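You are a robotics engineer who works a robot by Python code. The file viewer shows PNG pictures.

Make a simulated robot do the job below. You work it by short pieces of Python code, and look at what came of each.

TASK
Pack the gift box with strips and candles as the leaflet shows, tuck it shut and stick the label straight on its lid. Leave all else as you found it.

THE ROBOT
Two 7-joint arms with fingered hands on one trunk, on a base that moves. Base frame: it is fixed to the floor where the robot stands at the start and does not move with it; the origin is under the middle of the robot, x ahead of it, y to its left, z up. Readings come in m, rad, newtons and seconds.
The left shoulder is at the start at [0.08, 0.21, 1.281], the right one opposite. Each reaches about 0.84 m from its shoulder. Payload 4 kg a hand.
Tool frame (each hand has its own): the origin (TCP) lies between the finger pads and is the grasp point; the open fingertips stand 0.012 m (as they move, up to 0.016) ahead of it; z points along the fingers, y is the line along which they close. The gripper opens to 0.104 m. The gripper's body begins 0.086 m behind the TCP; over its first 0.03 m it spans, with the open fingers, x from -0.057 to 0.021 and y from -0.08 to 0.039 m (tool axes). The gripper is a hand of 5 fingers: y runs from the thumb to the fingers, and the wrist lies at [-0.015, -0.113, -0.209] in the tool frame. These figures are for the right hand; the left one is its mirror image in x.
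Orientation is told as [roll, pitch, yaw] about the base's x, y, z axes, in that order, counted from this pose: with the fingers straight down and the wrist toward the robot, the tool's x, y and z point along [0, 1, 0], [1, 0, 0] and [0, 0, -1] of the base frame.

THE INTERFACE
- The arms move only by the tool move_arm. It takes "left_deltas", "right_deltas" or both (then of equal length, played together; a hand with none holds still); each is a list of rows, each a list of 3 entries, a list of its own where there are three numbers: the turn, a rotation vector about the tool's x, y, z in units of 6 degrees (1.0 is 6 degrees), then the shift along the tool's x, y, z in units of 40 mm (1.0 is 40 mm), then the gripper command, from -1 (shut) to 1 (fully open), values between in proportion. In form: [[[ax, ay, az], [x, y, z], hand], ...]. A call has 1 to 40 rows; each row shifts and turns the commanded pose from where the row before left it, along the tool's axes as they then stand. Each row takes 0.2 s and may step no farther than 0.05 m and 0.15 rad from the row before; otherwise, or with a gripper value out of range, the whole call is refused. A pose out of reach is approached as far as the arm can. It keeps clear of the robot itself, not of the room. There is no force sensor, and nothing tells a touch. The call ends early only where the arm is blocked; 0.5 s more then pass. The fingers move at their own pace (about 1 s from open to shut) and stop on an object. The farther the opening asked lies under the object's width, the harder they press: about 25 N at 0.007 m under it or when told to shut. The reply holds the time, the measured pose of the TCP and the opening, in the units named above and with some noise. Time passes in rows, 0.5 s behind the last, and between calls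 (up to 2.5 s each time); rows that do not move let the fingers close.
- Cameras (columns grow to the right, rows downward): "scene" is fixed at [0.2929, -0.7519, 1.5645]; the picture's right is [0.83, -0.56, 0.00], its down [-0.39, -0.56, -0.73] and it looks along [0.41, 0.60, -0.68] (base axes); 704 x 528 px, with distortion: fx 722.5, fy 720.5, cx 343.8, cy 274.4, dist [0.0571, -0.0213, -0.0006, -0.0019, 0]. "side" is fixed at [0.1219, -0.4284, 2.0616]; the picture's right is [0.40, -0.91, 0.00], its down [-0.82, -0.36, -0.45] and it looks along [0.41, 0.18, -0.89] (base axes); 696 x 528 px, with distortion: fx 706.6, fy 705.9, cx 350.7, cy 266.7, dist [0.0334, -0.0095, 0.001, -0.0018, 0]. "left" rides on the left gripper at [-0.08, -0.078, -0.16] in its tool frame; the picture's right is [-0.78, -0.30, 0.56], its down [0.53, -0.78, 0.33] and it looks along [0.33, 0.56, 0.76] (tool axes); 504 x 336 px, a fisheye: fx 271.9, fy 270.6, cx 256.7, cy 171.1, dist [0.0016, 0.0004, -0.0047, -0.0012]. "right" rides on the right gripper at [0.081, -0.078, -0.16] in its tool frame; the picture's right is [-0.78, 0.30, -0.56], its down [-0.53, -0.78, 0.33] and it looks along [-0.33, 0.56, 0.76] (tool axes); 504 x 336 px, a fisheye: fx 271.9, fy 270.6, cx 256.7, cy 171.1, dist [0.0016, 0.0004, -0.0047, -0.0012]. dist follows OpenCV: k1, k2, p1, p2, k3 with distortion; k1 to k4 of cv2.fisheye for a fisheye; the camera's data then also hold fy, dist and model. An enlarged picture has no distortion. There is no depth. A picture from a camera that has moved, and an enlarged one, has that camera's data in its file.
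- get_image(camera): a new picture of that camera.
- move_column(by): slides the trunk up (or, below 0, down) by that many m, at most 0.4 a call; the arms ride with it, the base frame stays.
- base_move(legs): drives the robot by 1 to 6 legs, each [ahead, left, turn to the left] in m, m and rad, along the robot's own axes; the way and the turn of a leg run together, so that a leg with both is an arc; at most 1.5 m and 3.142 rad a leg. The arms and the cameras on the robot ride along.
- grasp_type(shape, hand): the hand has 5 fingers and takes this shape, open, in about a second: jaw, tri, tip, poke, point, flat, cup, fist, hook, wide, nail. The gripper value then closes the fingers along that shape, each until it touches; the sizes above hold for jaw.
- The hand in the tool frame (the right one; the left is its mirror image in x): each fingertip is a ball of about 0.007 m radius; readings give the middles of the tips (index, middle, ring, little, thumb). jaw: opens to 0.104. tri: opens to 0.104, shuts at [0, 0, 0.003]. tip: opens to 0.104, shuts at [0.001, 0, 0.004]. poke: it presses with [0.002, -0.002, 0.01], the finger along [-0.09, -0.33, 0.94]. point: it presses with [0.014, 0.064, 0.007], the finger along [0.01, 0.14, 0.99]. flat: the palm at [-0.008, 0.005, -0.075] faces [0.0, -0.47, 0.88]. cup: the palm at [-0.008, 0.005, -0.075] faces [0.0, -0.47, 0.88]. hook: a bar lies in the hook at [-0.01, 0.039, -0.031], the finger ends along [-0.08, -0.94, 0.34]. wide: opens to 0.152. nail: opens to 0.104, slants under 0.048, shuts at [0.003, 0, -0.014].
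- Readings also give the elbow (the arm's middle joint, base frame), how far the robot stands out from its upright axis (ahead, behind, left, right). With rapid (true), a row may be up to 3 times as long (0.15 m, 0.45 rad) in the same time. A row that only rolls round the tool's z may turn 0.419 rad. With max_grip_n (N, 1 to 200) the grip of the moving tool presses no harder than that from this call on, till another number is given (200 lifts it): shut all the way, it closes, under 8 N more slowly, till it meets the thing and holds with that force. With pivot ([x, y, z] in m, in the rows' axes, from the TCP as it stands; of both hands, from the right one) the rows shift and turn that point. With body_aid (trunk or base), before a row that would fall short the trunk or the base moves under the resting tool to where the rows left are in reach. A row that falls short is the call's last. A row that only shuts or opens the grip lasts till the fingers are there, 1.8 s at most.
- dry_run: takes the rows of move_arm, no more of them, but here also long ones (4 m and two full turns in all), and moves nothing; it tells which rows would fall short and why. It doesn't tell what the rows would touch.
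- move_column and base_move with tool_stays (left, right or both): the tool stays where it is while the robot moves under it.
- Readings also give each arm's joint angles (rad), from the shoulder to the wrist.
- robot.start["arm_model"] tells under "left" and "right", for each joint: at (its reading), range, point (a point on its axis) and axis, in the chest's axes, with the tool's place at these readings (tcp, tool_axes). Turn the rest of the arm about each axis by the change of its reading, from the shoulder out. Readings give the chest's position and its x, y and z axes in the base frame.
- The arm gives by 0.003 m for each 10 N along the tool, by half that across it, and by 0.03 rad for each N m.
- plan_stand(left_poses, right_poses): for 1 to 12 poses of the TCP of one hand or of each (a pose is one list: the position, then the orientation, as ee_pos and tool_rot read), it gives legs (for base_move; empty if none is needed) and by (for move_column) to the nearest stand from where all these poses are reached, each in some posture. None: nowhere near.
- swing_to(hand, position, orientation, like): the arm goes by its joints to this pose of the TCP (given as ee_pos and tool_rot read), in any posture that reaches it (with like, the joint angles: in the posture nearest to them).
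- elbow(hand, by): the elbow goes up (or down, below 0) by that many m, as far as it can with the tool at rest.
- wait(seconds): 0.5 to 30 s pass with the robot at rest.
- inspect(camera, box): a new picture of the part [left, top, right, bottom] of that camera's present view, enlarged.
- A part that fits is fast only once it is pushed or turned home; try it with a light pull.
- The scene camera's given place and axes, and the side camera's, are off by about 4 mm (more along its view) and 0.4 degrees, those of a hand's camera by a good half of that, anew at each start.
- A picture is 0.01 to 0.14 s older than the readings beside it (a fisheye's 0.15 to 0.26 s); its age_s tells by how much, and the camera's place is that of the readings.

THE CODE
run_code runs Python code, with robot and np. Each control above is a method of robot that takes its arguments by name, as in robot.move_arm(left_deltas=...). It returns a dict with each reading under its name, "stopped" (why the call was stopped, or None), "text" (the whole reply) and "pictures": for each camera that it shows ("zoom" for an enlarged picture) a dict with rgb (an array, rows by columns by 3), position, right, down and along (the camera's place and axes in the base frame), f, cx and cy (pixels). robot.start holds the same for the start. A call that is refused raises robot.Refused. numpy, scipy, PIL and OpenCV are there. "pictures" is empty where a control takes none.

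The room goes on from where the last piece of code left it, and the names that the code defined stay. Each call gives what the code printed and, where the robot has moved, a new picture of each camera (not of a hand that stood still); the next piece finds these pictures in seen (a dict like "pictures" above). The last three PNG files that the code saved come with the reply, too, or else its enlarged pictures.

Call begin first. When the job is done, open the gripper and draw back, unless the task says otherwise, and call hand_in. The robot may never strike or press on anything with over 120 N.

Request:
begin()

```text
The code runs in /workdir/runs/start0.
clock: 0.0
left_ee_pos: [0.42, 0.0856, 0.952]
left_tool_rot: [0.0, 0.002, -0.001]
left_gripper_width: 0.1038
left_shape: jaw
left_fingertips: [[-0.0059, 0.0573, 0.0027], [0.0113, 0.0592, 0.0041], [0.028, 0.0601, -0.0001], [0.0429, 0.0561, -0.0184], [0.0009, -0.0592, 0.0018]]
left_joint angles: [-0.302, 0.099, -0.161, 2.053, -0.258, -1.56, 0.389]
left_elbow: [0.092, 0.2117, 0.9792]
right_ee_pos: [0.3404, -0.2595, 1.0426]
right_tool_rot: [-0.001, 0.002, -0.001]
right_gripper_width: 0.1035
right_shape: jaw
right_fingertips: [[0.0063, 0.0582, 0.0032], [-0.0111, 0.0596, 0.0045], [-0.0279, 0.0599, 0.0], [-0.0426, 0.0572, -0.019], [0.0011, -0.0597, 0.0018]]
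right_joint angles: [0.164, 0.159, 0.26, 2.466, 0.237, -2.011, -0.264]
right_elbow: [0.1081, -0.2102, 0.9816]
trunk travel left (down, up): [-0.656, 0.184]
robot x, y, heading: [0.0014, 0.003, 0.003]
stands out: [0.495, 0.27, 0.29, 0.322]
chest position: [0.0026, 0.0002, 1.2828]
chest axes: [[1.0, 0.0, -0.0015], [0.0, 1.0, 0.0003], [0.0015, -0.0003, 1.0]]
at 0 s; pictures: scene, right, left, side
```

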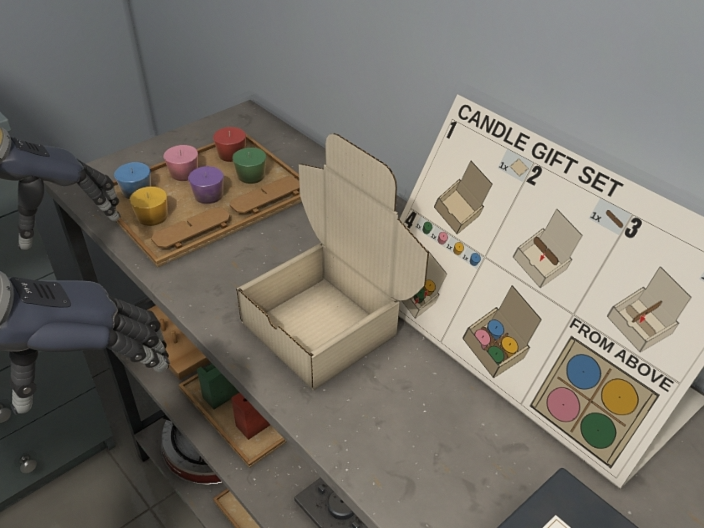

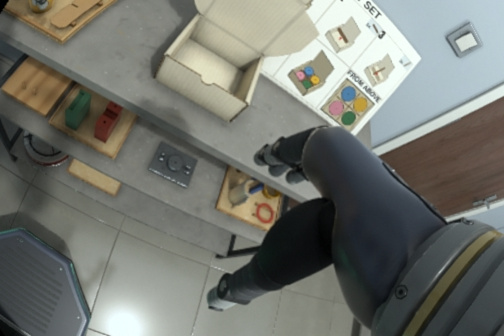

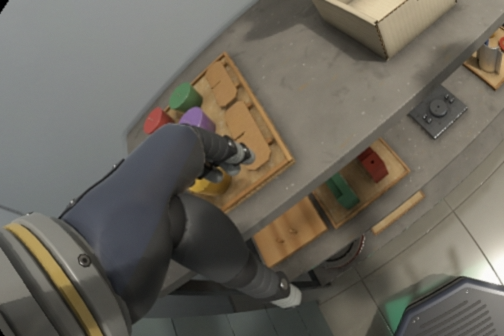

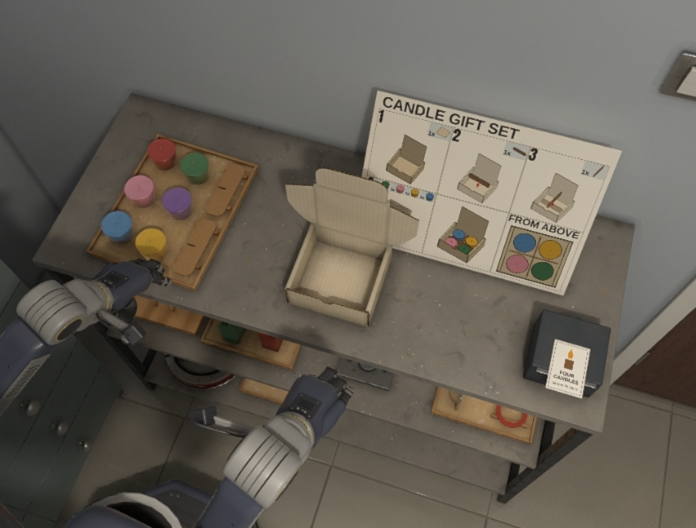

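```python
from PIL import Image
import cv2
def zoom(cam, box, name=None):
    r = robot.inspect(camera=cam, box=box)
    p = r['pictures']['zoom']
    if name: Image.fromarray(p['rgb']).save(name)
    return p
print(robot.start.keys())
print(robot.start['arm_model'])
z1=zoom('scene',[390,85,704,320],'z1.png')
z2=zoom('scene',[390,250,704,490],'z2.png')
z3=zoom('side',[355,80,630,300],'z3.png')
print(z1['rgb'].shape, {k:v for k,v in z1.items() if k!='rgb'})
```

```text
dict_keys(['stopped', 'text', 'clock', 'left_ee_pos', 'left_tool_rot', 'left_gripper_width', 'left_shape', 'left_fingertips', 'left_joint angles', 'left_elbow', 'right_ee_pos', 'right_tool_rot', 'right_gripper_width', 'right_shape', 'right_fingertips', 'right_joint angles', 'right_elbow', 'trunk travel left (down, up)', 'robot x, y, heading', 'stands out', 'chest position', 'chest axes', 'pictures', 'arm_model'])
{'left': {'at': [-0.30194, 0.09948, -0.15987, 2.05303, -0.25813, -1.55963, 0.38973], 'range': [[-1.8675, 1.8675], [-1.15192, 2.16421], [-2.56563, 2.56563], [0.03491, 2.56563], [-2.86234, 2.86234], [-2.00713, 2.00713], [-3.00197, 3.00197]], 'point': [[0.0779, 0.2104, 0.0701], [0.078, 0.2104, 0.0001], [0.0867, 0.2077, -0.0894], [0.0891, 0.2104, -0.3003], [0.1506, 0.1786, -0.2309], [0.3024, 0.1011, -0.1188], [0.3447, 0.1011, -0.1746]], 'axis': [[-0.0015, 0.0003, 1.0], [-0.2974, -0.9547, -0.0001], [-0.0963, 0.0298, 0.9949], [-0.4448, -0.8955, -0.0162], [-0.7443, 0.3796, -0.5495], [-0.3029, -0.9251, -0.2289], [-0.6035, 0.0003, 0.7974]], 'slides': [False, False, False, False, False, False, False], 'tcp': [0.4163, 0.086, -0.3277], 'tool_axes': [[-0.0001, 1.0, -0.0004], [1.0, 0.0001, 0.0021], [0.0021, -0.0004, -1.0]]}, 'right': {'at': [0.16441, 0.15952, 0.2597, 2.4658, 0.23719, -2.01079, -0.26285], 'range':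 [[-1.8675, 1.8675], [-1.15192, 2.16421], [-2.56563, 2.56563], [0.03491, 2.56563], [-2.86234, 2.86234], [-2.00713, 2.00713], [-3.00197, 3.00197]], 'point': [[0.0779, -0.2096, 0.0703], [0.078, -0.2096, 0.0003], [0.0923, -0.2119, -0.0885], [0.1075, -0.2093, -0.2989], [0.1337, -0.2252, -0.2058], [0.2232, -0.2732, -0.0289], [0.2655, -0.2733, -0.0847]], 'axis': [[0.0015, -0.0003, -1.0], [-0.1636, -0.9865, 0.0001], [0.1582, -0.0263, -0.9871], [-0.4081, -0.912, -0.0411], [0.4389, -0.2355, 0.8671], [-0.2087, -0.9654, -0.1566], [0.6038, -0.0012, -0.7972]], 'slides': [False, False, False, False, False, False, False], 'tcp': [0.3372, -0.2585, -0.2378], 'tool_axes': [[0.0016, 1.0, -0.0003], [1.0, -0.0016, 0.0024], [0.0024, -0.0003, -1.0]]}}
(525, 704, 3) {'position': array([ 0.2929, -0.7519,  1.5645]), 'right': array([ 0.8254, -0.5646,  0.    ]), 'down': array([-0.3855, -0.5636, -0.7306]), 'along': array([ 0.4125,  0.603 , -0.6828]), 'f': 1614.9, 'cx': -98.2, 'cy': 422.5, 'age_s': 0.102}
at 0 s; pictures: z1.png, z2.png, z3.png
```

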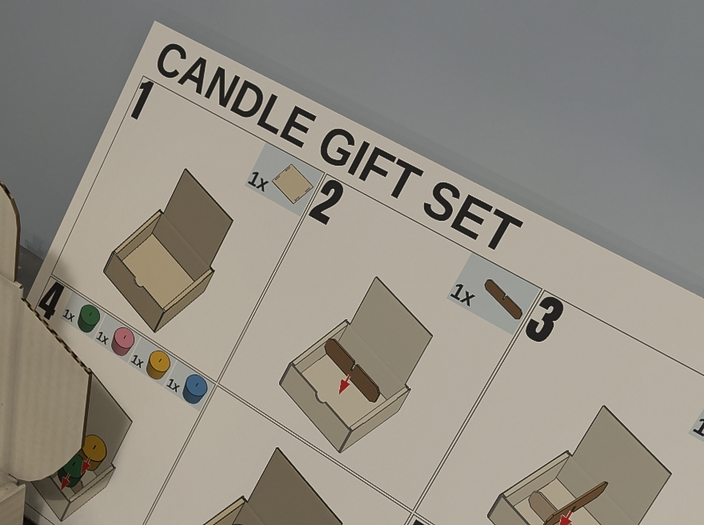

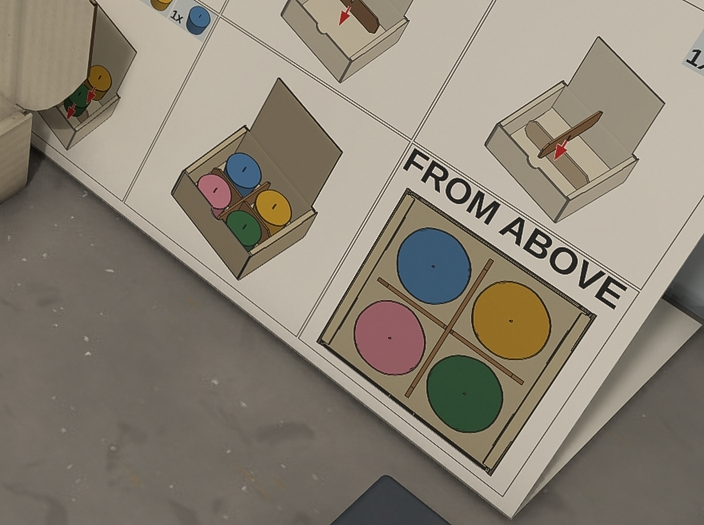

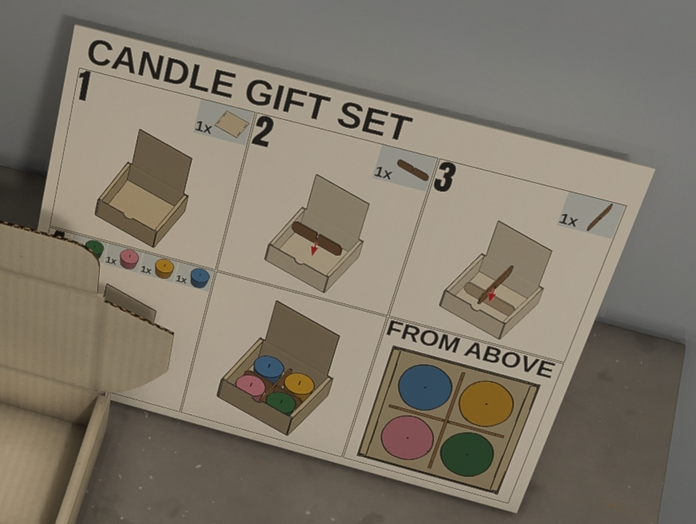

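```python
z1=zoom('scene',[495,195,615,290],'z1.png')
z2=zoom('scene',[590,250,704,360],'z2.png')
z3=zoom('scene',[420,135,540,240],'z3.png')
```

```text
at 0 s; pictures: z1.png, z2.png, z3.png
```

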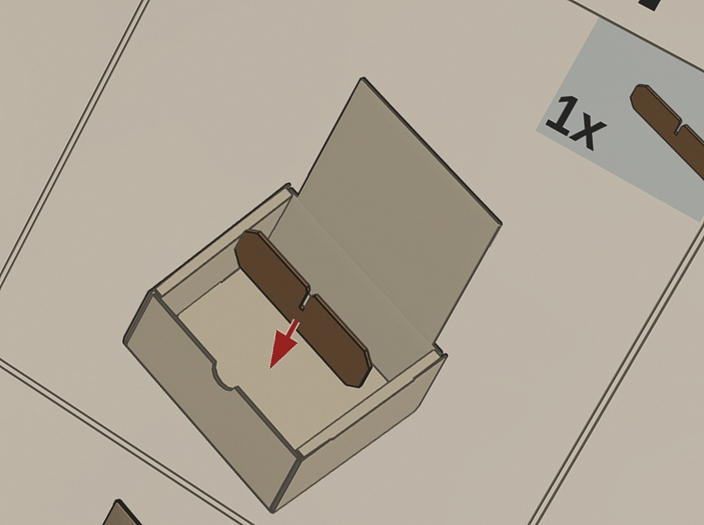

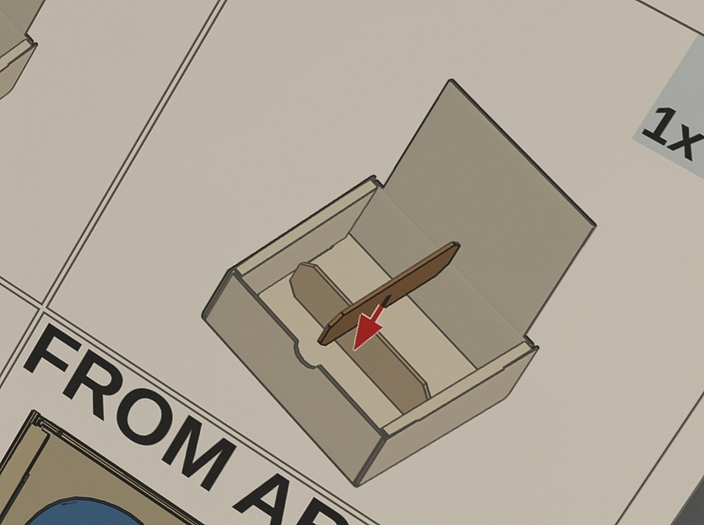

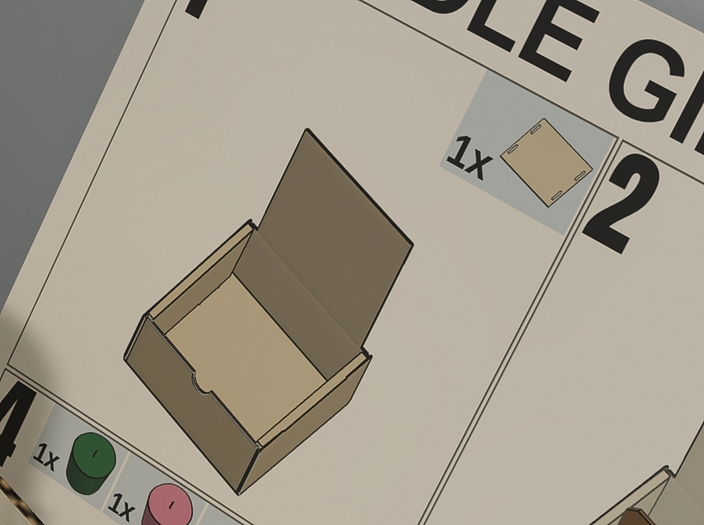

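```python
z1=zoom('scene',[140,160,310,270],'z1.png')
z2=zoom('side',[130,150,270,295],'z2.png')
z3=zoom('scene',[215,120,455,400],'z3.png')
```

```text
at 0 s; pictures: z1.png, z2.png, z3.png
```

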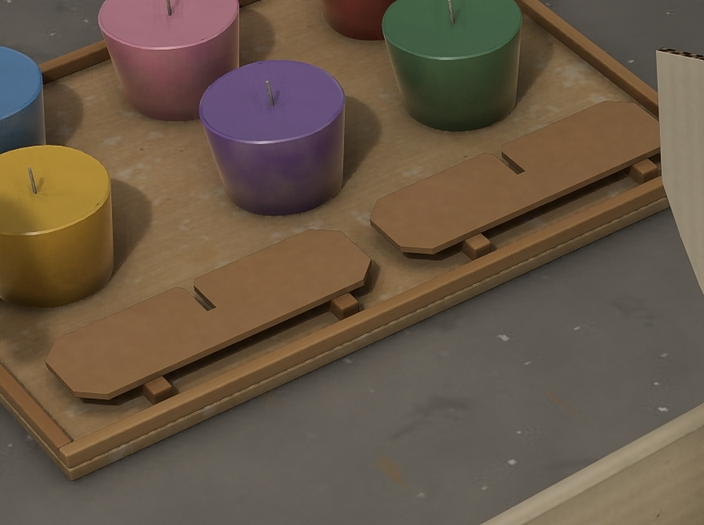

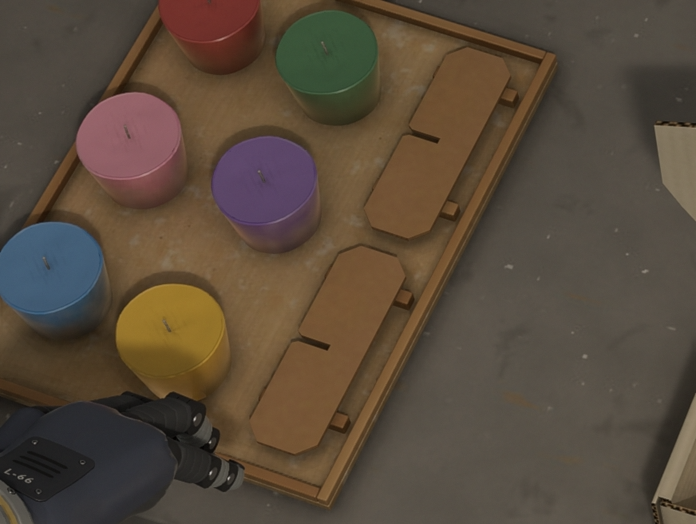

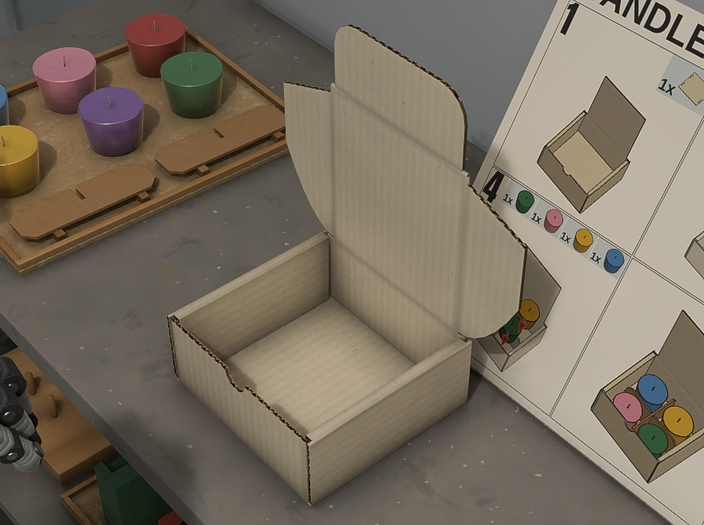

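```python
z1=zoom('side',[510,295,630,410],'z1.png')
z2=zoom('side',[270,160,430,335],'z2.png')
z3=zoom('right',[140,0,330,130],'z3.png')
```

```text
at 0 s; pictures: z1.png, z2.png, z3.png
```

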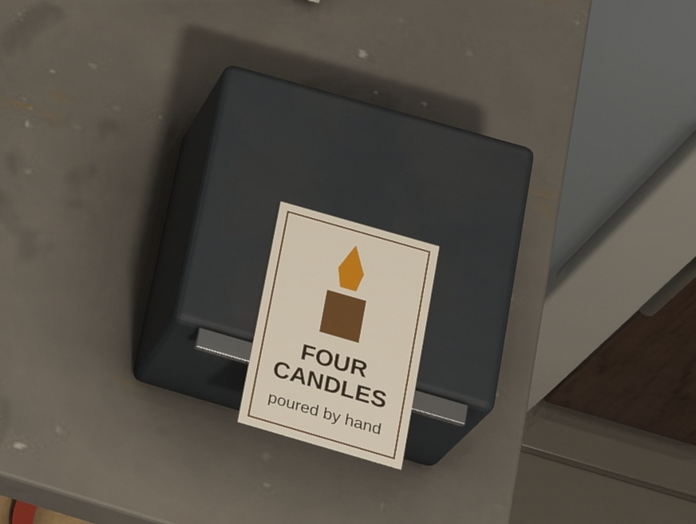

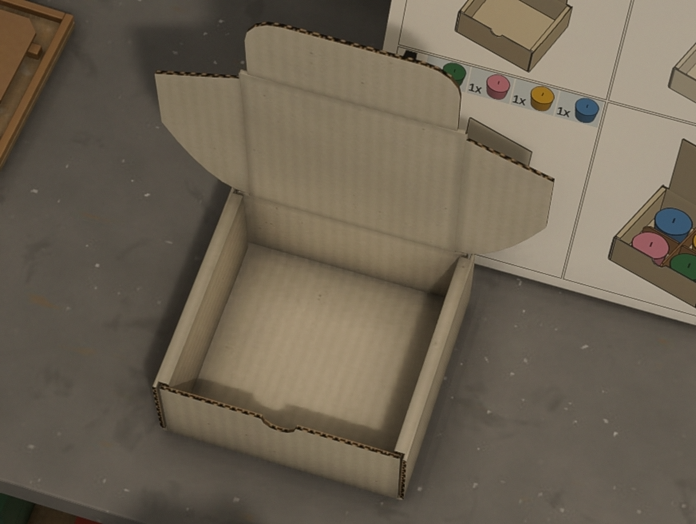

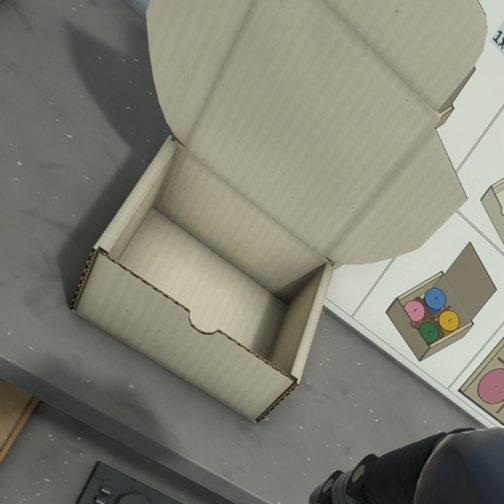

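```python
from scipy.spatial.transform import Rotation as Rot
np.set_printoptions(precision=4, suppress=True, linewidth=160)
for k,p in robot.start['pictures'].items():
    print(k,{a:b for a,b in p.items() if a!='rgb'})
def ray(p,u,v):
    f=p['f']; fy=p.get('fy',f)
    if 'dist' in p and p['dist'] is not None:
        K=np.array([[f,0,p['cx']],[0,fy,p['cy']],[0,0,1.]])
        pts=np.array([[[u,v]]],float)
        if 'fish' in str(p.get('model','')):
            x,y=cv2.fisheye.undistortPoints(pts,K,np.array(p['dist'],float))[0,0]
        else:
            x,y=cv2.undistortPoints(pts,K,np.array(p['dist'],float))[0,0]
    else:
        x,y=(u-p['cx'])/f,(v-p['cy'])/fy
    d=np.array(p['right'])*x+np.array(p['down'])*y+np.array(p['along'])
    return np.array(p['position'],float), d/np.linalg.norm(d)
def proj(p,X):
    X=np.atleast_2d(np.array(X,float))-np.array(p['position'])
    c=np.stack([X@np.array(p['right']),X@np.array(p['down']),X@np.array(p['along'])],1)
    f=p['f']; fy=p.get('fy',f)
    K=np.array([[f,0,p['cx']],[0,fy,p['cy']],[0,0,1.]])
    if 'dist' in p and p['dist'] is not None:
        if 'fish' in str(p.get('model','')):
            return cv2.fisheye.projectPoints(c[:,None,:],np.zeros(3),np.zeros(3),K,np.array(p['dist'],float))[0][:,0]
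        return cv2.projectPoints(c,np.zeros(3),np.zeros(3),K,np.array(p['dist'],float))[0][:,0]
    return np.stack([c[:,0]/c[:,2]*f+p['cx'],c[:,1]/c[:,2]*fy+p['cy']],1)
def tri(*obs):
    A=np.zeros((3,3));b=np.zeros(3);rs=[]
    for p,u,v in obs:
        o,d=ray(p,u,v);M=np.eye(3)-np.outer(d,d);A+=M;b+=M@o;rs.append((o,M))
    X=np.linalg.solve(A,b)
    return X,[round(float(np.linalg.norm(M@(X-o))),4) for o,M in rs]
def onz(p,u,v,z):
    o,d=ray(p,u,v);return o+d*(z-o[2])/d[2]
Ssc=zoom('scene',[140,160,310,270]); Ssi=zoom('side',[130,150,270,295])
Bsc=zoom('scene',[215,120,455,400]); Bsi=zoom('side',[270,160,430,335]); Br=zoom('right',[140,0,330,130])
Lsi=zoom('side',[510,295,630,410])
print('box')
for n,a,b,c in [('FL top',(169,317),(155,386),(95,249)),('FR top',(309,443),(403,455),(297,381)),('FR bot',(311,503),(401,498),(259,421)),('FL bot',(176,375),(162,428),(73,311)),
  ('BL top',(328,234),(238,191),(176,140)),('BR top',(469,341),(471,256),(333,263)),('BL floor',(330,296),(250,242),(155,207)),
  ('lid TL',(332,86),(241,72),None),('lid TR',(467,175),(464,131),(438,124)),('flapL tip',(285,82),(156,72),None),('flapR tip',(527,247),(553,180),(466,200))]:
    print(n,tri((Bsc,*a),(Bsi,*b)), tri((Bsc,*a),(Bsi,*b),(Br,*c)) if c else '')
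print('strips')
for n,a,b in [('slot1',(212,308),(329,347)),('slot2',(521,172),(438,140)),('tray corner',(68,459),(328,498)),('wick purple',(268,81),(259,170)),('wick yellow',(31,168),(164,318))]:
    print(n,tri((Ssc,*a),(Ssi,*b)))
```

```text
scene {'position': array([ 0.2929, -0.7519,  1.5645]), 'right': array([ 0.8254, -0.5646,  0.    ]), 'down': array([-0.3855, -0.5636, -0.7306]), 'along': array([ 0.4125,  0.603 , -0.6828]), 'f': 722.5, 'cx': 343.8, 'cy': 274.4, 'fy': 720.5, 'dist': array([ 0.0571, -0.0213, -0.0006, -0.0019,  0.    ]), 'model': 'radial', 'age_s': 0.102}
right {'position': array([ 0.2624, -0.1789,  1.202 ]), 'right': array([ 0.2949, -0.777 ,  0.5561]), 'down': array([-0.778 , -0.5332, -0.3323]), 'along': array([ 0.5548, -0.3347, -0.7617]), 'f': 271.9, 'cx': 256.7, 'cy': 171.1, 'fy': 270.6, 'dist': array([ 0.0016,  0.0004, -0.0047, -0.0012]), 'model': 'fisheye', 'age_s': 0.213}
left {'position': array([0.3407, 0.0057, 1.1123]), 'right': array([-0.2978, -0.7753, -0.557 ]), 'down': array([-0.7764,  0.5362, -0.3311]), 'along': array([ 0.5554,  0.3338, -0.7617]), 'f': 271.9, 'cx': 256.7, 'cy': 171.1, 'fy': 270.6, 'dist': array([ 0.0016,  0.0004, -0.0047, -0.0012]), 'model': 'fisheye', 'age_s': 0.174}
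side {'position': array([ 0.1219, -0.4284,  2.0616]), 'right': array([ 0.4046, -0.9145,  0.    ]), 'down': array([-0.8163, -0.3611, -0.4509]), 'along': array([ 0.4123,  0.1824, -0.8926]), 'f': 706.6, 'cx': 350.7, 'cy': 266.7, 'fy': 705.9, 'dist': array([ 0.0334, -0.0095,  0.001 , -0.0018,  0.    ]), 'model': 'radial', 'age_s': 0.12}
box
FL top (array([ 0.57  , -0.0987,  0.8895]), [0.003, 0.003]) (array([ 0.5696, -0.0997,  0.8932]), [0.0042, 0.0021, 0.0024])
FR top (array([ 0.5888, -0.2554,  0.8907]), [0.003, 0.003]) (array([ 0.5879, -0.2566,  0.8948]), [0.004, 0.0023, 0.0017])
FR bot (array([ 0.5866, -0.2569,  0.8304]), [0.0022, 0.0022]) (array([ 0.5859, -0.258 ,  0.8348]), [0.0034, 0.0013, 0.0022])
FL bot (array([ 0.5686, -0.099 ,  0.83  ]), [0.0027, 0.0027]) (array([ 0.5681, -0.1004,  0.8329]), [0.0033, 0.0022, 0.0011])
BL top (array([ 0.715 , -0.0857,  0.8885]), [0.0036, 0.0036]) (array([ 0.7126, -0.0883,  0.8956]), [0.0056, 0.0025, 0.0034])
BR top (array([ 0.7311, -0.2407,  0.8913]), [0.0028, 0.0028]) (array([ 0.7305, -0.2406,  0.8951]), [0.0045, 0.0018, 0.0038])
BL floor (array([ 0.7112, -0.0931,  0.8314]), [0.0042, 0.0042]) (array([ 0.7097, -0.0948,  0.8364]), [0.0054, 0.0033, 0.0024])
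lid TL (array([ 0.7164, -0.0941,  1.0289]), [0.0038, 0.0038]) 
lid TR (array([ 0.7307, -0.2283,  1.0314]), [0.0034, 0.0034]) (array([ 0.7289, -0.2301,  1.034 ]), [0.0035, 0.0035, 0.0009])
flapL tip (array([ 0.7105, -0.0398,  1.0038]), [0.0037, 0.0037]) 
flapR tip (array([ 0.7363, -0.2834,  1.007 ]), [0.0025, 0.0025]) (array([ 0.7353, -0.2839,  1.0093]), [0.0031, 0.0021, 0.0013])
strips
slot1 (array([0.6003, 0.1187, 0.8391]), [0.0038, 0.0038])
slot2 (array([0.7422, 0.1292, 0.8376]), [0.0045, 0.0045])
tray corner (array([0.5222, 0.0763, 0.8335]), [0.0043, 0.0043])
wick purple (array([0.6661, 0.192 , 0.8757]), [0.0044, 0.0044])
wick yellow (array([0.5653, 0.1909, 0.8758]), [0.0042, 0.0042])
at 0 s; pictures: 017_zoom.png, 018_zoom.png, 019_zoom.png
```

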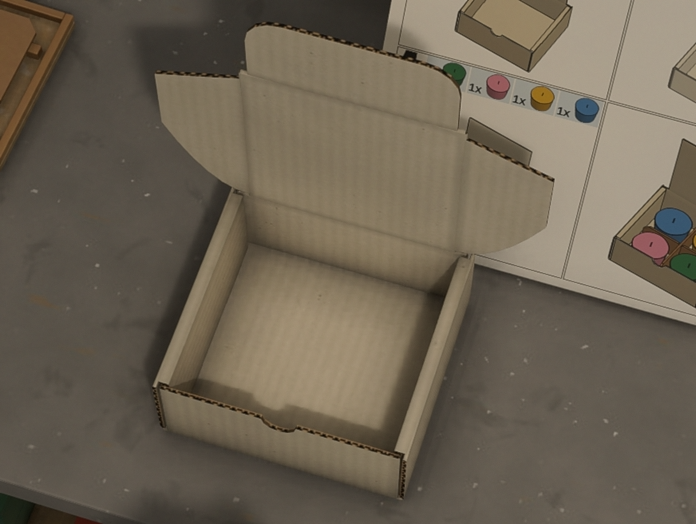

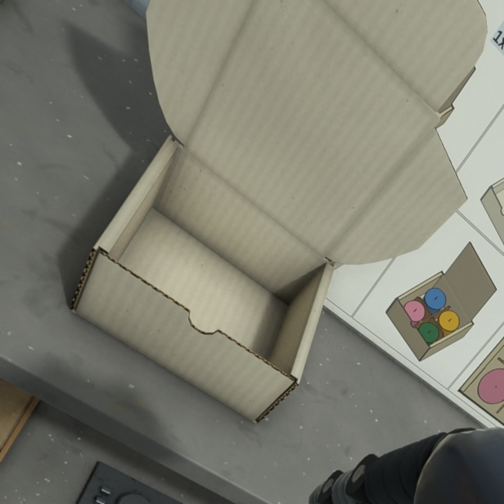

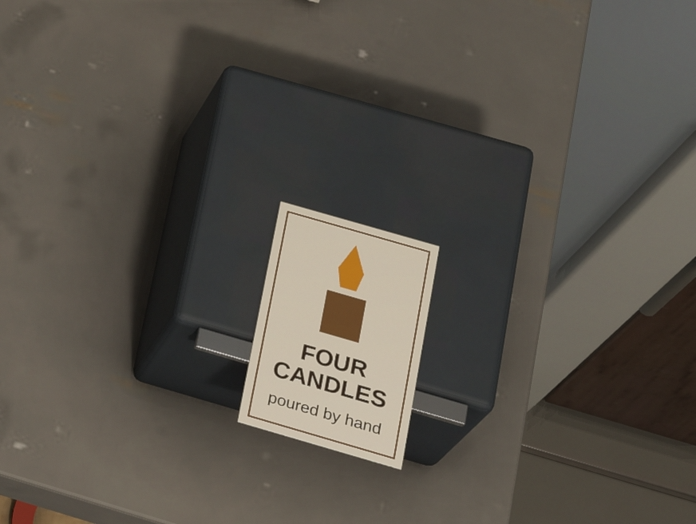

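```python
import time, datetime
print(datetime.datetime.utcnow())
R0=np.array([[0,1,0],[1,0,0],[0,0,-1.]]).T
def rpy2R(r): return Rot.from_euler('xyz',r).as_matrix()@R0
def R2rpy(R): return Rot.from_matrix(R@R0.T).as_euler('xyz')
LAST={'r':robot.start}
def upd(r):
    if 'left_ee_pos' in r: LAST['r']=r
    return r
def pose(h,r=None):
    r=r or LAST['r']
    return np.array(r[h+'_ee_pos'],float), rpy2R(r[h+'_tool_rot'])
rs=[upd(robot.wait(seconds=0.5)) for i in range(6)]
for r in rs: print(r['left_ee_pos'],r['left_tool_rot'],r['right_ee_pos'],r['right_tool_rot'],r['right_gripper_width'],r['robot x, y, heading'])
print(rs[-1]['text'])
r=robot.get_image(camera='right'); print(r.keys()); print(r['text'])
r=robot.inspect(camera='right',box=[100,0,300,200]); print(r.keys()); print(r['text'])
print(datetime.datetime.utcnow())
```

```text
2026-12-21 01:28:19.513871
[0.4195, 0.0849, 0.9514] [0.0, 0.002, -0.001] [0.3405, -0.2595, 1.0427] [-0.001, 0.004, -0.001] 0.1035 [0.0014, 0.003, 0.003]
[0.4192, 0.0848, 0.9522] [0.0, 0.002, -0.001] [0.3403, -0.2598, 1.0426] [-0.001, 0.004, -0.001] 0.1035 [0.0014, 0.003, 0.003]
[0.4192, 0.0848, 0.9522] [0.0, 0.002, -0.001] [0.3402, -0.2598, 1.0426] [-0.001, 0.004, -0.001] 0.1035 [0.0014, 0.003, 0.003]
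[0.4192, 0.0848, 0.9522] [0.0, 0.002, -0.001] [0.3402, -0.2598, 1.0426] [-0.001, 0.004, -0.001] 0.1035 [0.0014, 0.003, 0.003]
[0.4192, 0.0848, 0.9522] [0.0, 0.002, -0.001] [0.3402, -0.2598, 1.0426] [-0.001, 0.004, -0.001] 0.1035 [0.0014, 0.003, 0.003]
[0.4192, 0.0848, 0.9522] [0.0, 0.002, -0.001] [0.3402, -0.2598, 1.0426] [-0.001, 0.004, -0.001] 0.1035 [0.0014, 0.003, 0.003]
clock: 3.1
left_ee_pos: [0.4192, 0.0848, 0.9522]
left_tool_rot: [0.0, 0.002, -0.001]
left_gripper_width: 0.1038
left_shape: jaw
left_fingertips: [[-0.0059, 0.0573, 0.0027], [0.0113, 0.0592, 0.0041], [0.028, 0.0601, -0.0001], [0.0429, 0.0561, -0.0184], [0.0009, -0.0592, 0.0018]]
left_joint angles: [-0.302, 0.101, -0.161, 2.053, -0.258, -1.562, 0.391]
left_elbow: [0.092, 0.2117, 0.9792]
right_ee_pos: [0.3402, -0.2598, 1.0426]
right_tool_rot: [-0.001, 0.004, -0.001]
right_gripper_width: 0.1035
right_shape: jaw
right_fingertips: [[0.0063, 0.0582, 0.0032], [-0.0111, 0.0596, 0.0045], [-0.0279, 0.0599, 0.0], [-0.0426, 0.0572, -0.019], [0.0011, -0.0597, 0.0018]]
right_joint angles: [0.166, 0.161, 0.26, 2.464, 0.239, -2.012, -0.264]
right_elbow: [0.1102, -0.2101, 0.9785]
trunk travel left (down, up): [-0.656, 0.184]
robot x, y, heading: [0.0014, 0.003, 0.003]
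stands out: [0.495, 0.27, 0.29, 0.322]
chest position: [0.0025, 0.0002, 1.2828]
chest axes: [[1.0, 0.0, -0.0015], [0.0, 1.0, 0.0003], [0.0015, -0.0003, 1.0]]
dict_keys(['stopped', 'text', 'taken', 'pictures'])
taken
dict_keys(['stopped', 'text', '1.90 times; it has an f, cx and cy of its own', 'pictures'])
1.90 times; it has an f, cx and cy of its own
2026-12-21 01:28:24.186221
at 3 s; pictures: scene, side, 027_zoom.png
```

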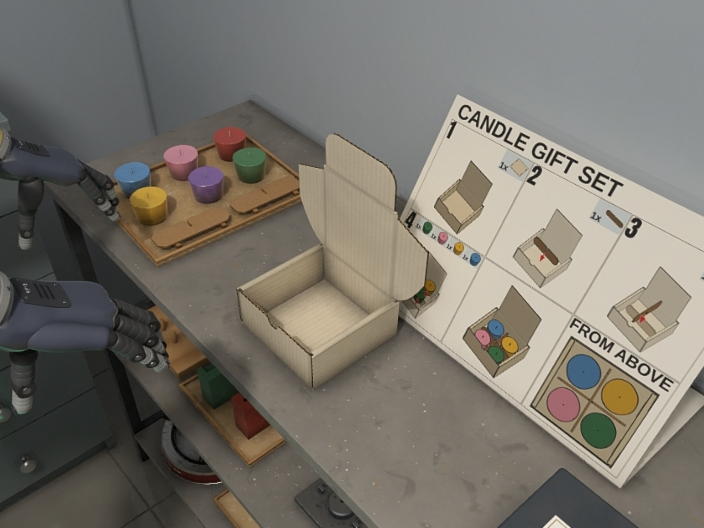

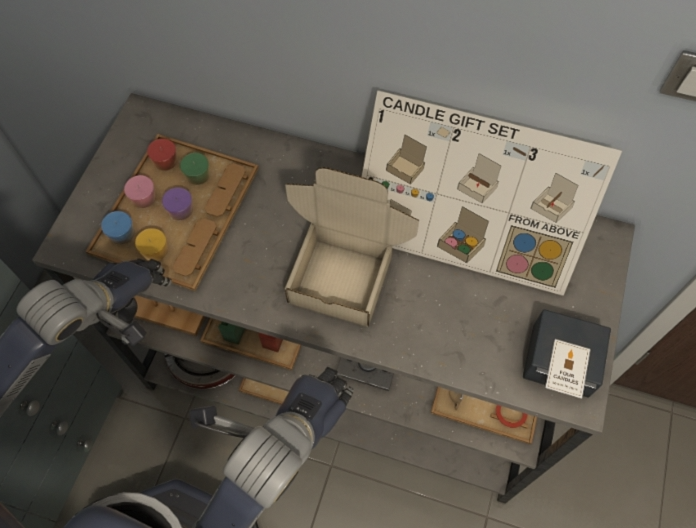

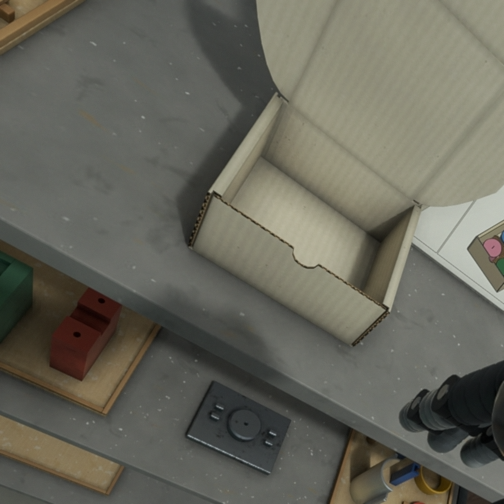

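```python
from scipy.spatial.transform import Slerp
GR={'left':1.0,'right':1.0}
CMD={h:pose(h) for h in ('left','right')}
U=np.deg2rad(6)
def sync(h=None):
    for k in ([h] if h else ['left','right']): CMD[k]=pose(k)
def interp(p0,Ra,p1,Rb,n):
    w=Rot.from_matrix(Ra.T@Rb).as_rotvec()
    return [(p0+(p1-p0)*(i+1)/n, Ra@Rot.from_rotvec(w*(i+1)/n).as_matrix()) for i in range(n)]
def nsteps(p0,Ra,p1,Rb,step,rstep):
    a=np.linalg.norm(Rot.from_matrix(Ra.T@Rb).as_rotvec())
    return max(1,int(np.ceil(max(np.linalg.norm(p1-p0)/step,a/rstep)-1e-9)))
def torows(start,path,grips):
    p,R=start;rows=[]
    for (q,Q),g in zip(path,grips):
        rows.append([ (Rot.from_matrix(R.T@Q).as_rotvec()/U).tolist(), (R.T@(q-p)/0.04).tolist(), float(g)])
        p,R=q,Q
    return rows
def rep(h,r=None):
    p,R=pose(h,r); r=r or LAST['r']
    e=p-CMD[h][0]; er=Rot.from_matrix(R@CMD[h][1].T).as_rotvec()
    print(h,'pos',p,'rpy',np.round(np.rad2deg(r[h+'_tool_rot']),1),'w',r[h+'_gripper_width'],'err mm',np.round(e*1000,1),'deg',np.round(np.rad2deg(er),1),'q',np.round(r[h+'_joint angles'],2))
def play(paths,grips=None,quiet=False,**kw):
    # paths: {hand:[(p,R),...]} equal length
    n=len(next(iter(paths.values()))); grips=grips or {}
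    r=None
    for s in range(0,n,40):
        a={}
        for h,pt in paths.items():
            g=grips.get(h,GR[h]); g=list(g) if np.ndim(g) else [g]*n
            a[h+'_deltas']=torows(CMD[h],pt[s:s+40],g[s:s+40])
        r=upd(robot.move_arm(**a,**kw))
        for h,pt in paths.items():
            g=grips.get(h,GR[h]); g=list(g) if np.ndim(g) else [g]*n
            e=min(s+40,n)-1; CMD[h]=pt[e]; GR[h]=g[e]
        if r['stopped']:
            print('STOPPED',r['stopped']); print(r['text'][:600])
            for h in paths: rep(h)
            for h in paths: sync(h)
            return r
    if not quiet:
        for h in paths: rep(h)
    return r
def mkpath(h,wps,step=0.03,rstep=0.11,start=None):
    p,R=start or CMD[h];out=[]
    for q,Q in wps:
        q=p if q is None else np.array(q,float); Q=R if Q is None else Q
        out+=interp(p,R,q,Q,nsteps(p,R,q,Q,step,rstep)); p,R=q,Q
    return out
def go(h,p=None,R=None,g=None,step=0.03,rstep=0.11,**kw):
    return play({h:mkpath(h,[(p,R)],step,rstep)},{h:g} if g is not None else None,**kw)
def gow(h,wps,g=None,step=0.03,rstep=0.11,**kw):
    return play({h:mkpath(h,wps,step,rstep)},{h:g} if g is not None else None,**kw)
def go2(L,Rr,step=0.03,rstep=0.11,grips=None,**kw):
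    T={}
    for h,(p,R) in (('left',L),('right',Rr)):
        T[h]=(CMD[h][0] if p is None else np.array(p,float), CMD[h][1] if R is None else R)
    n=max(nsteps(*CMD[h],*T[h],step,rstep) for h in T)
    return play({h:interp(*CMD[h],*T[h],n) for h in T},grips,**kw)
def by(h,d,**kw): return go(h,CMD[h][0]+np.array(d,float),**kw)
def grip(h,g,n=1,**kw): return play({h:[CMD[h]]*n},{h:g},**kw)
def dry(h,wps):
    p,R=CMD[h];pt=[]
    for q,Q in wps:
        q=p if q is None else np.array(q,float); Q=R if Q is None else Q
        pt+=interp(p,R,q,Q,nsteps(p,R,q,Q,0.1,0.3));p,R=q,Q
    r=robot.dry_run(**{h+'_deltas':torows(CMD[h],pt,[GR[h]]*len(pt))})
    print(r['text']); return r
def D(r,p,y): return rpy2R(np.deg2rad([r,p,y]))
def tips(h,r=None):
    r=r or LAST['r'];p,R=pose(h,r)
    return p+np.array(r[h+'_fingertips'])@R.T
def shape(h,s):
    r=upd(robot.grasp_type(shape=s,hand=h)); GR[h]=1.0; print(h,s,r[h+'_fingertips'],r[h+'_gripper_width']); return r
def save(a,name): Image.fromarray(a).save(name)
go2(([0.45,0.12,1.04],D(0,0,0)),([0.45,-0.25,1.04],D(0,0,0)))
for s in ['tri','nail','tip']:
    shape('right',s)
    for g in [0.2,-0.4,-0.8,-1]:
        r=grip('right',g,quiet=True); print('  ',g,r['right_gripper_width'],r['right_fingertips'])
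    zoom('scene',[0,130,300,430],f'sh_{s}.png')
    grip('right',1,quiet=True)
```

```text
left pos [0.4489 0.1244 1.0431] rpy [ 0.   0.1 -0.1] w 0.1038 err mm [-1.1  4.4  3.1] deg [ 0.   0.1 -0.1] q [-0.21  0.42 -0.08  2.1  -0.15 -1.88  0.19]
right pos [ 0.4477 -0.249   1.0423] rpy [ 0.2 -0.3  0. ] w 0.1037 err mm [-2.3  1.   2.3] deg [ 0.2 -0.3  0. ] q [ 0.08  0.4   0.16  2.12  0.09 -1.87 -0.18]
right tri [[0.0086, 0.0578, 0.003], [-0.0086, 0.0584, 0.0034], [-0.025, -0.007, -0.0541], [-0.0357, -0.0089, -0.0579], [0.0011, -0.0597, 0.0018]] 0.1021
   0.2 0.0612 [[0.0091, 0.0381, 0.0038], [-0.0085, 0.0383, 0.0035], [-0.025, -0.0064, -0.0545], [-0.0365, -0.0077, -0.0614], [0.0004, -0.0388, 0.0032]]
   -0.4 0.0315 [[0.0093, 0.0226, 0.004], [-0.0085, 0.022, 0.0041], [-0.025, -0.0064, -0.0545], [-0.037, -0.0079, -0.0618], [0.0005, -0.0227, 0.0027]]
   -0.8 0.0098 [[0.0091, 0.012, 0.0041], [-0.0094, 0.0118, 0.0044], [-0.0249, -0.0065, -0.0568], [-0.037, -0.0079, -0.0618], [0.0005, -0.0127, 0.0035]]
   -1 0.0 [[0.0088, 0.0038, 0.0043], [-0.0086, 0.0029, 0.0038], [-0.0249, -0.0065, -0.0568], [-0.0374, -0.0081, -0.0635], [0.0, -0.0038, 0.0033]]
right nail [[0.0013, 0.0586, 0.0018], [-0.0095, -0.0031, -0.0418], [-0.0245, -0.0074, -0.0551], [-0.0359, -0.0079, -0.0619], [0.0002, -0.0602, 0.0011]] 0.1042
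   0.2 0.0626 [[-0.0003, 0.0377, -0.0026], [-0.0082, -0.0041, -0.0469], [-0.0245, -0.0074, -0.0551], [-0.0359, -0.0079, -0.0619], [-0.001, -0.0391, -0.0036]]
   -0.4 0.0315 [[0.0022, 0.0238, -0.0134], [-0.0082, -0.0041, -0.0469], [-0.0245, -0.0074, -0.0551], [-0.0359, -0.0079, -0.0619], [0.001, -0.0232, -0.015]]
   -0.8 0.0083 [[0.0039, 0.0108, -0.0137], [-0.0082, -0.0041, -0.0469], [-0.0254, -0.0077, -0.0567], [-0.0359, -0.0079, -0.0619], [0.003, -0.0128, -0.0153]]
   -1 0.0001 [[0.0048, 0.0031, -0.0139], [-0.009, -0.0038, -0.0489], [-0.0252, -0.0069, -0.0566], [-0.0357, -0.0087, -0.0642], [0.0032, -0.0069, -0.0156]]
right tip [[-0.0002, 0.0583, 0.0016], [-0.0089, -0.0043, -0.0463], [-0.0251, -0.0066, -0.0551], [-0.0365, -0.0082, -0.0622], [-0.0002, -0.0591, 0.0024]] 0.0984
   0.2 0.0614 [[0.0, 0.0371, 0.0042], [-0.0089, -0.0043, -0.0463], [-0.025, -0.0077, -0.0561], [-0.0365, -0.0078, -0.0629], [-0.0001, -0.0382, 0.0031]]
   -0.4 0.0317 [[0.001, 0.0214, 0.004], [-0.0089, -0.0043, -0.0463], [-0.0258, -0.0067, -0.0551], [-0.0357, -0.0086, -0.0615], [-0.0002, -0.0228, 0.0029]]
   -0.8 0.0118 [[0.0009, 0.0114, 0.0045], [-0.0089, -0.0043, -0.0463], [-0.0258, -0.0067, -0.0551], [-0.0357, -0.0086, -0.0615], [0.0003, -0.0122, 0.003]]
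   -1 0.0001 [[0.0016, 0.0033, 0.0049], [-0.0089, -0.0037, -0.0487], [-0.0247, -0.0067, -0.0583], [-0.0357, -0.0078, -0.0645], [-0.0015, -0.0043, 0.0021]]
at 35 s; pictures: scene, right, left, side, sh_tri.png, sh_nail.png, sh_tip.png
```

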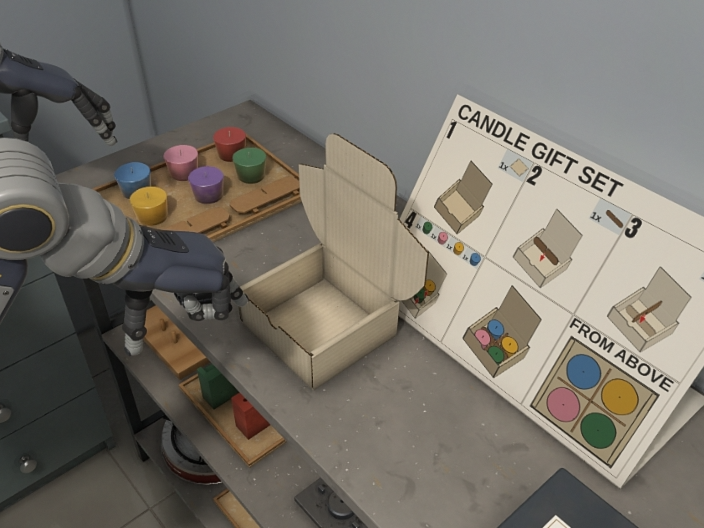

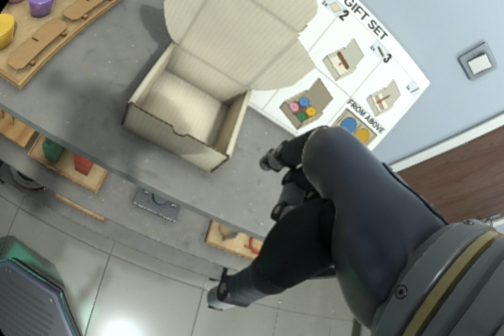

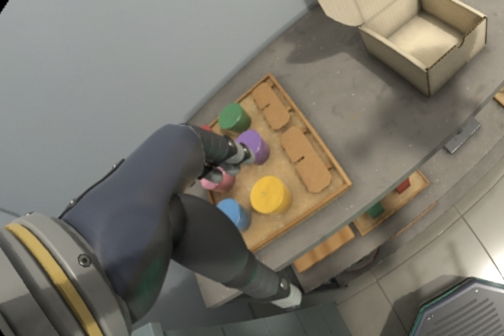

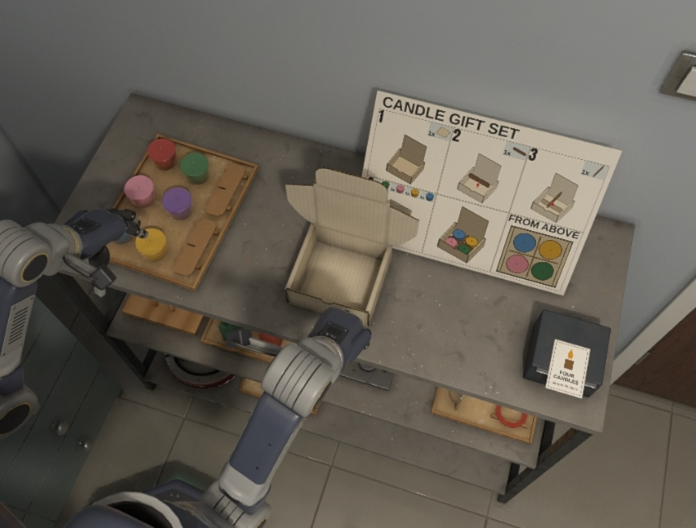

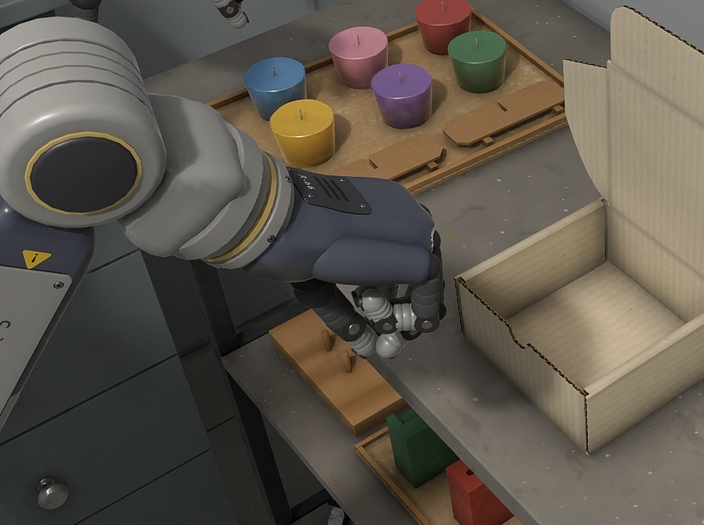

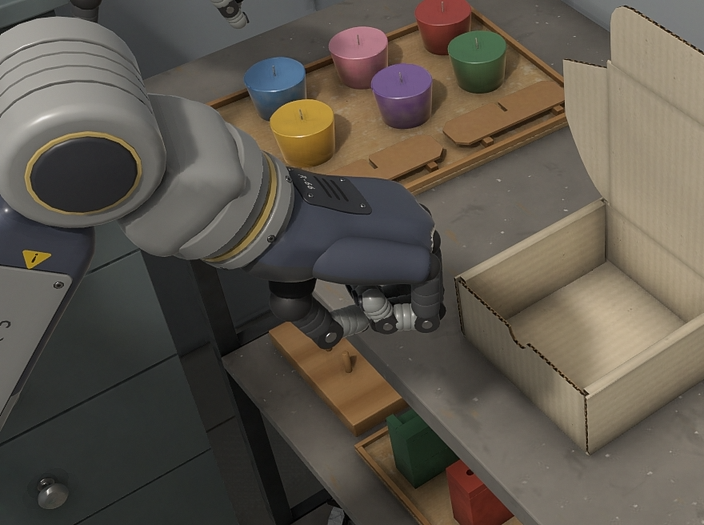

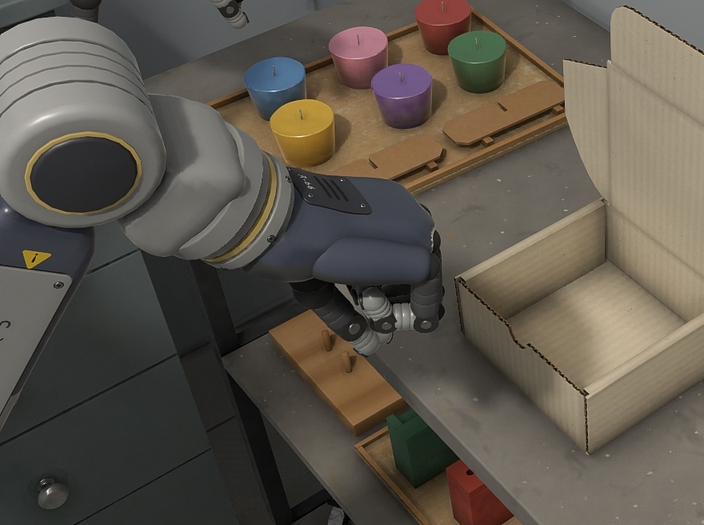

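```python
upd(robot.wait(seconds=0.5)); rep('left'); rep('right')
CAL={c:(np.zeros(3),np.zeros(3)) for c in ['scene','side','left','right']}
def tag(p,cam):
    p=dict(p); p['cam']=cam; p['T']=pose(cam)[1] if cam in('left','right') else np.eye(3)
    p['raw']={k:np.array(p[k],float) for k in('position','right','down','along')}
    if cam in ('left','right'): p['tp']=pose(cam)[0]
    return fix(p)
def fix(p,cal=None):
    w,t=(cal or CAL)[p['cam']]; T=p['T']; dR=Rot.from_rotvec(T@w).as_matrix()
    p['position']=p['raw']['position']+T@t
    for k in('right','down','along'): p[k]=dR@p['raw'][k]
    return p
def full(cam): return tag(robot.get_image(camera=cam)['pictures'][cam],cam)
FULL0={c:tag(robot.start['pictures'][c],c) for c in ('scene','side')}
def camnow(cam):
    if cam in FULL0: return fix(FULL0[cam])
    p,R=pose(cam); s=1 if cam=='right' else -1
    b=robot.start['pictures'][cam]; p0,Rs=pose(cam,robot.start); Q=R@Rs.T
    q=dict(b); q['position']=p+Q@(b['position']-p0)
    for k in('right','down','along'): q[k]=Q@b[k]
    return tag(q,cam)
def zoom(cam,box,name=None):
    p=tag(robot.inspect(camera=cam,box=[int(round(b)) for b in box])['pictures']['zoom'],cam)
    if name: save(p['rgb'],name)
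    return p
def look(cam,X,size,name=None):
    c=camnow(cam); u,v=proj(c,X)[0]; H,W=c['rgb'].shape[:2]
    hw=size/2/np.linalg.norm(np.array(X)-c['position'])*c['f']
    hh=hw if cam in('left','right') else hw*0.75
    hh=min(hh,H/2); hw=min(hw,W/2)
    u=np.clip(u,hw,W-hw); v=np.clip(v,hh,H-hh)
    return zoom(cam,[u-hw,v-hh,u+hw,v+hh],name)
for h,ps in (('left',[([0.55,0.05,1.03],D(0,-15,-20))]),('right',[([0.55,-0.35,1.03],D(0,-15,0))])):
    dry(h,ps)
print(proj(camnow('left'),[0.6,0.03,0.83]),proj(camnow('right'),[0.6,0.03,0.83]))
a=look('left',[0.62,0.02,0.83],0.22,'a.png'); print({k:v for k,v in a.items() if k not in('rgb','raw','T')})
```

```text
left pos [0.4496 0.1233 1.0418] rpy [ 0.   0.1 -0.1] w 0.1038 err mm [-0.4  3.3  1.8] deg [ 0.   0.1 -0.1] q [-0.21  0.41 -0.08  2.1  -0.15 -1.88  0.2 ]
right pos [ 0.4482 -0.2498  1.0421] rpy [ 0.2 -0.3  0. ] w 0.0971 err mm [-1.8  0.2  2.1] deg [ 0.2 -0.3  0. ] q [ 0.08  0.4   0.16  2.12  0.09 -1.88 -0.18]
every row is in reach
left fingertips at the last pose, as now bent (base frame): [[0.6, 0.026, 1.043], [0.607, 0.042, 1.042], [0.613, 0.058, 1.047], [0.611, 0.074, 1.064], [0.496, 0.07, 1.014]]
every row is in reach
right fingertips at the last pose, as now bent (base frame): [[0.605, -0.349, 1.043], [0.533, -0.358, 1.075], [0.528, -0.374, 1.082], [0.525, -0.385, 1.089], [0.493, -0.349, 1.013]]
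[[351.7235 131.6095]] [[72.6334 72.0694]]
{'position': array([0.3716, 0.0443, 1.2014]), 'right': array([-0.2962, -0.7766, -0.5559]), 'down': array([-0.777 ,  0.5344, -0.3326]), 'along': array([ 0.5554,  0.3334, -0.7618]), 'f': 808.6, 'cx': -81.9, 'cy': 443.2, 'age_s': 0.164, 'cam': 'left', 'tp': array([0.4496, 0.1233, 1.0418])}
at 38 s; pictures: scene, side, a.png
```

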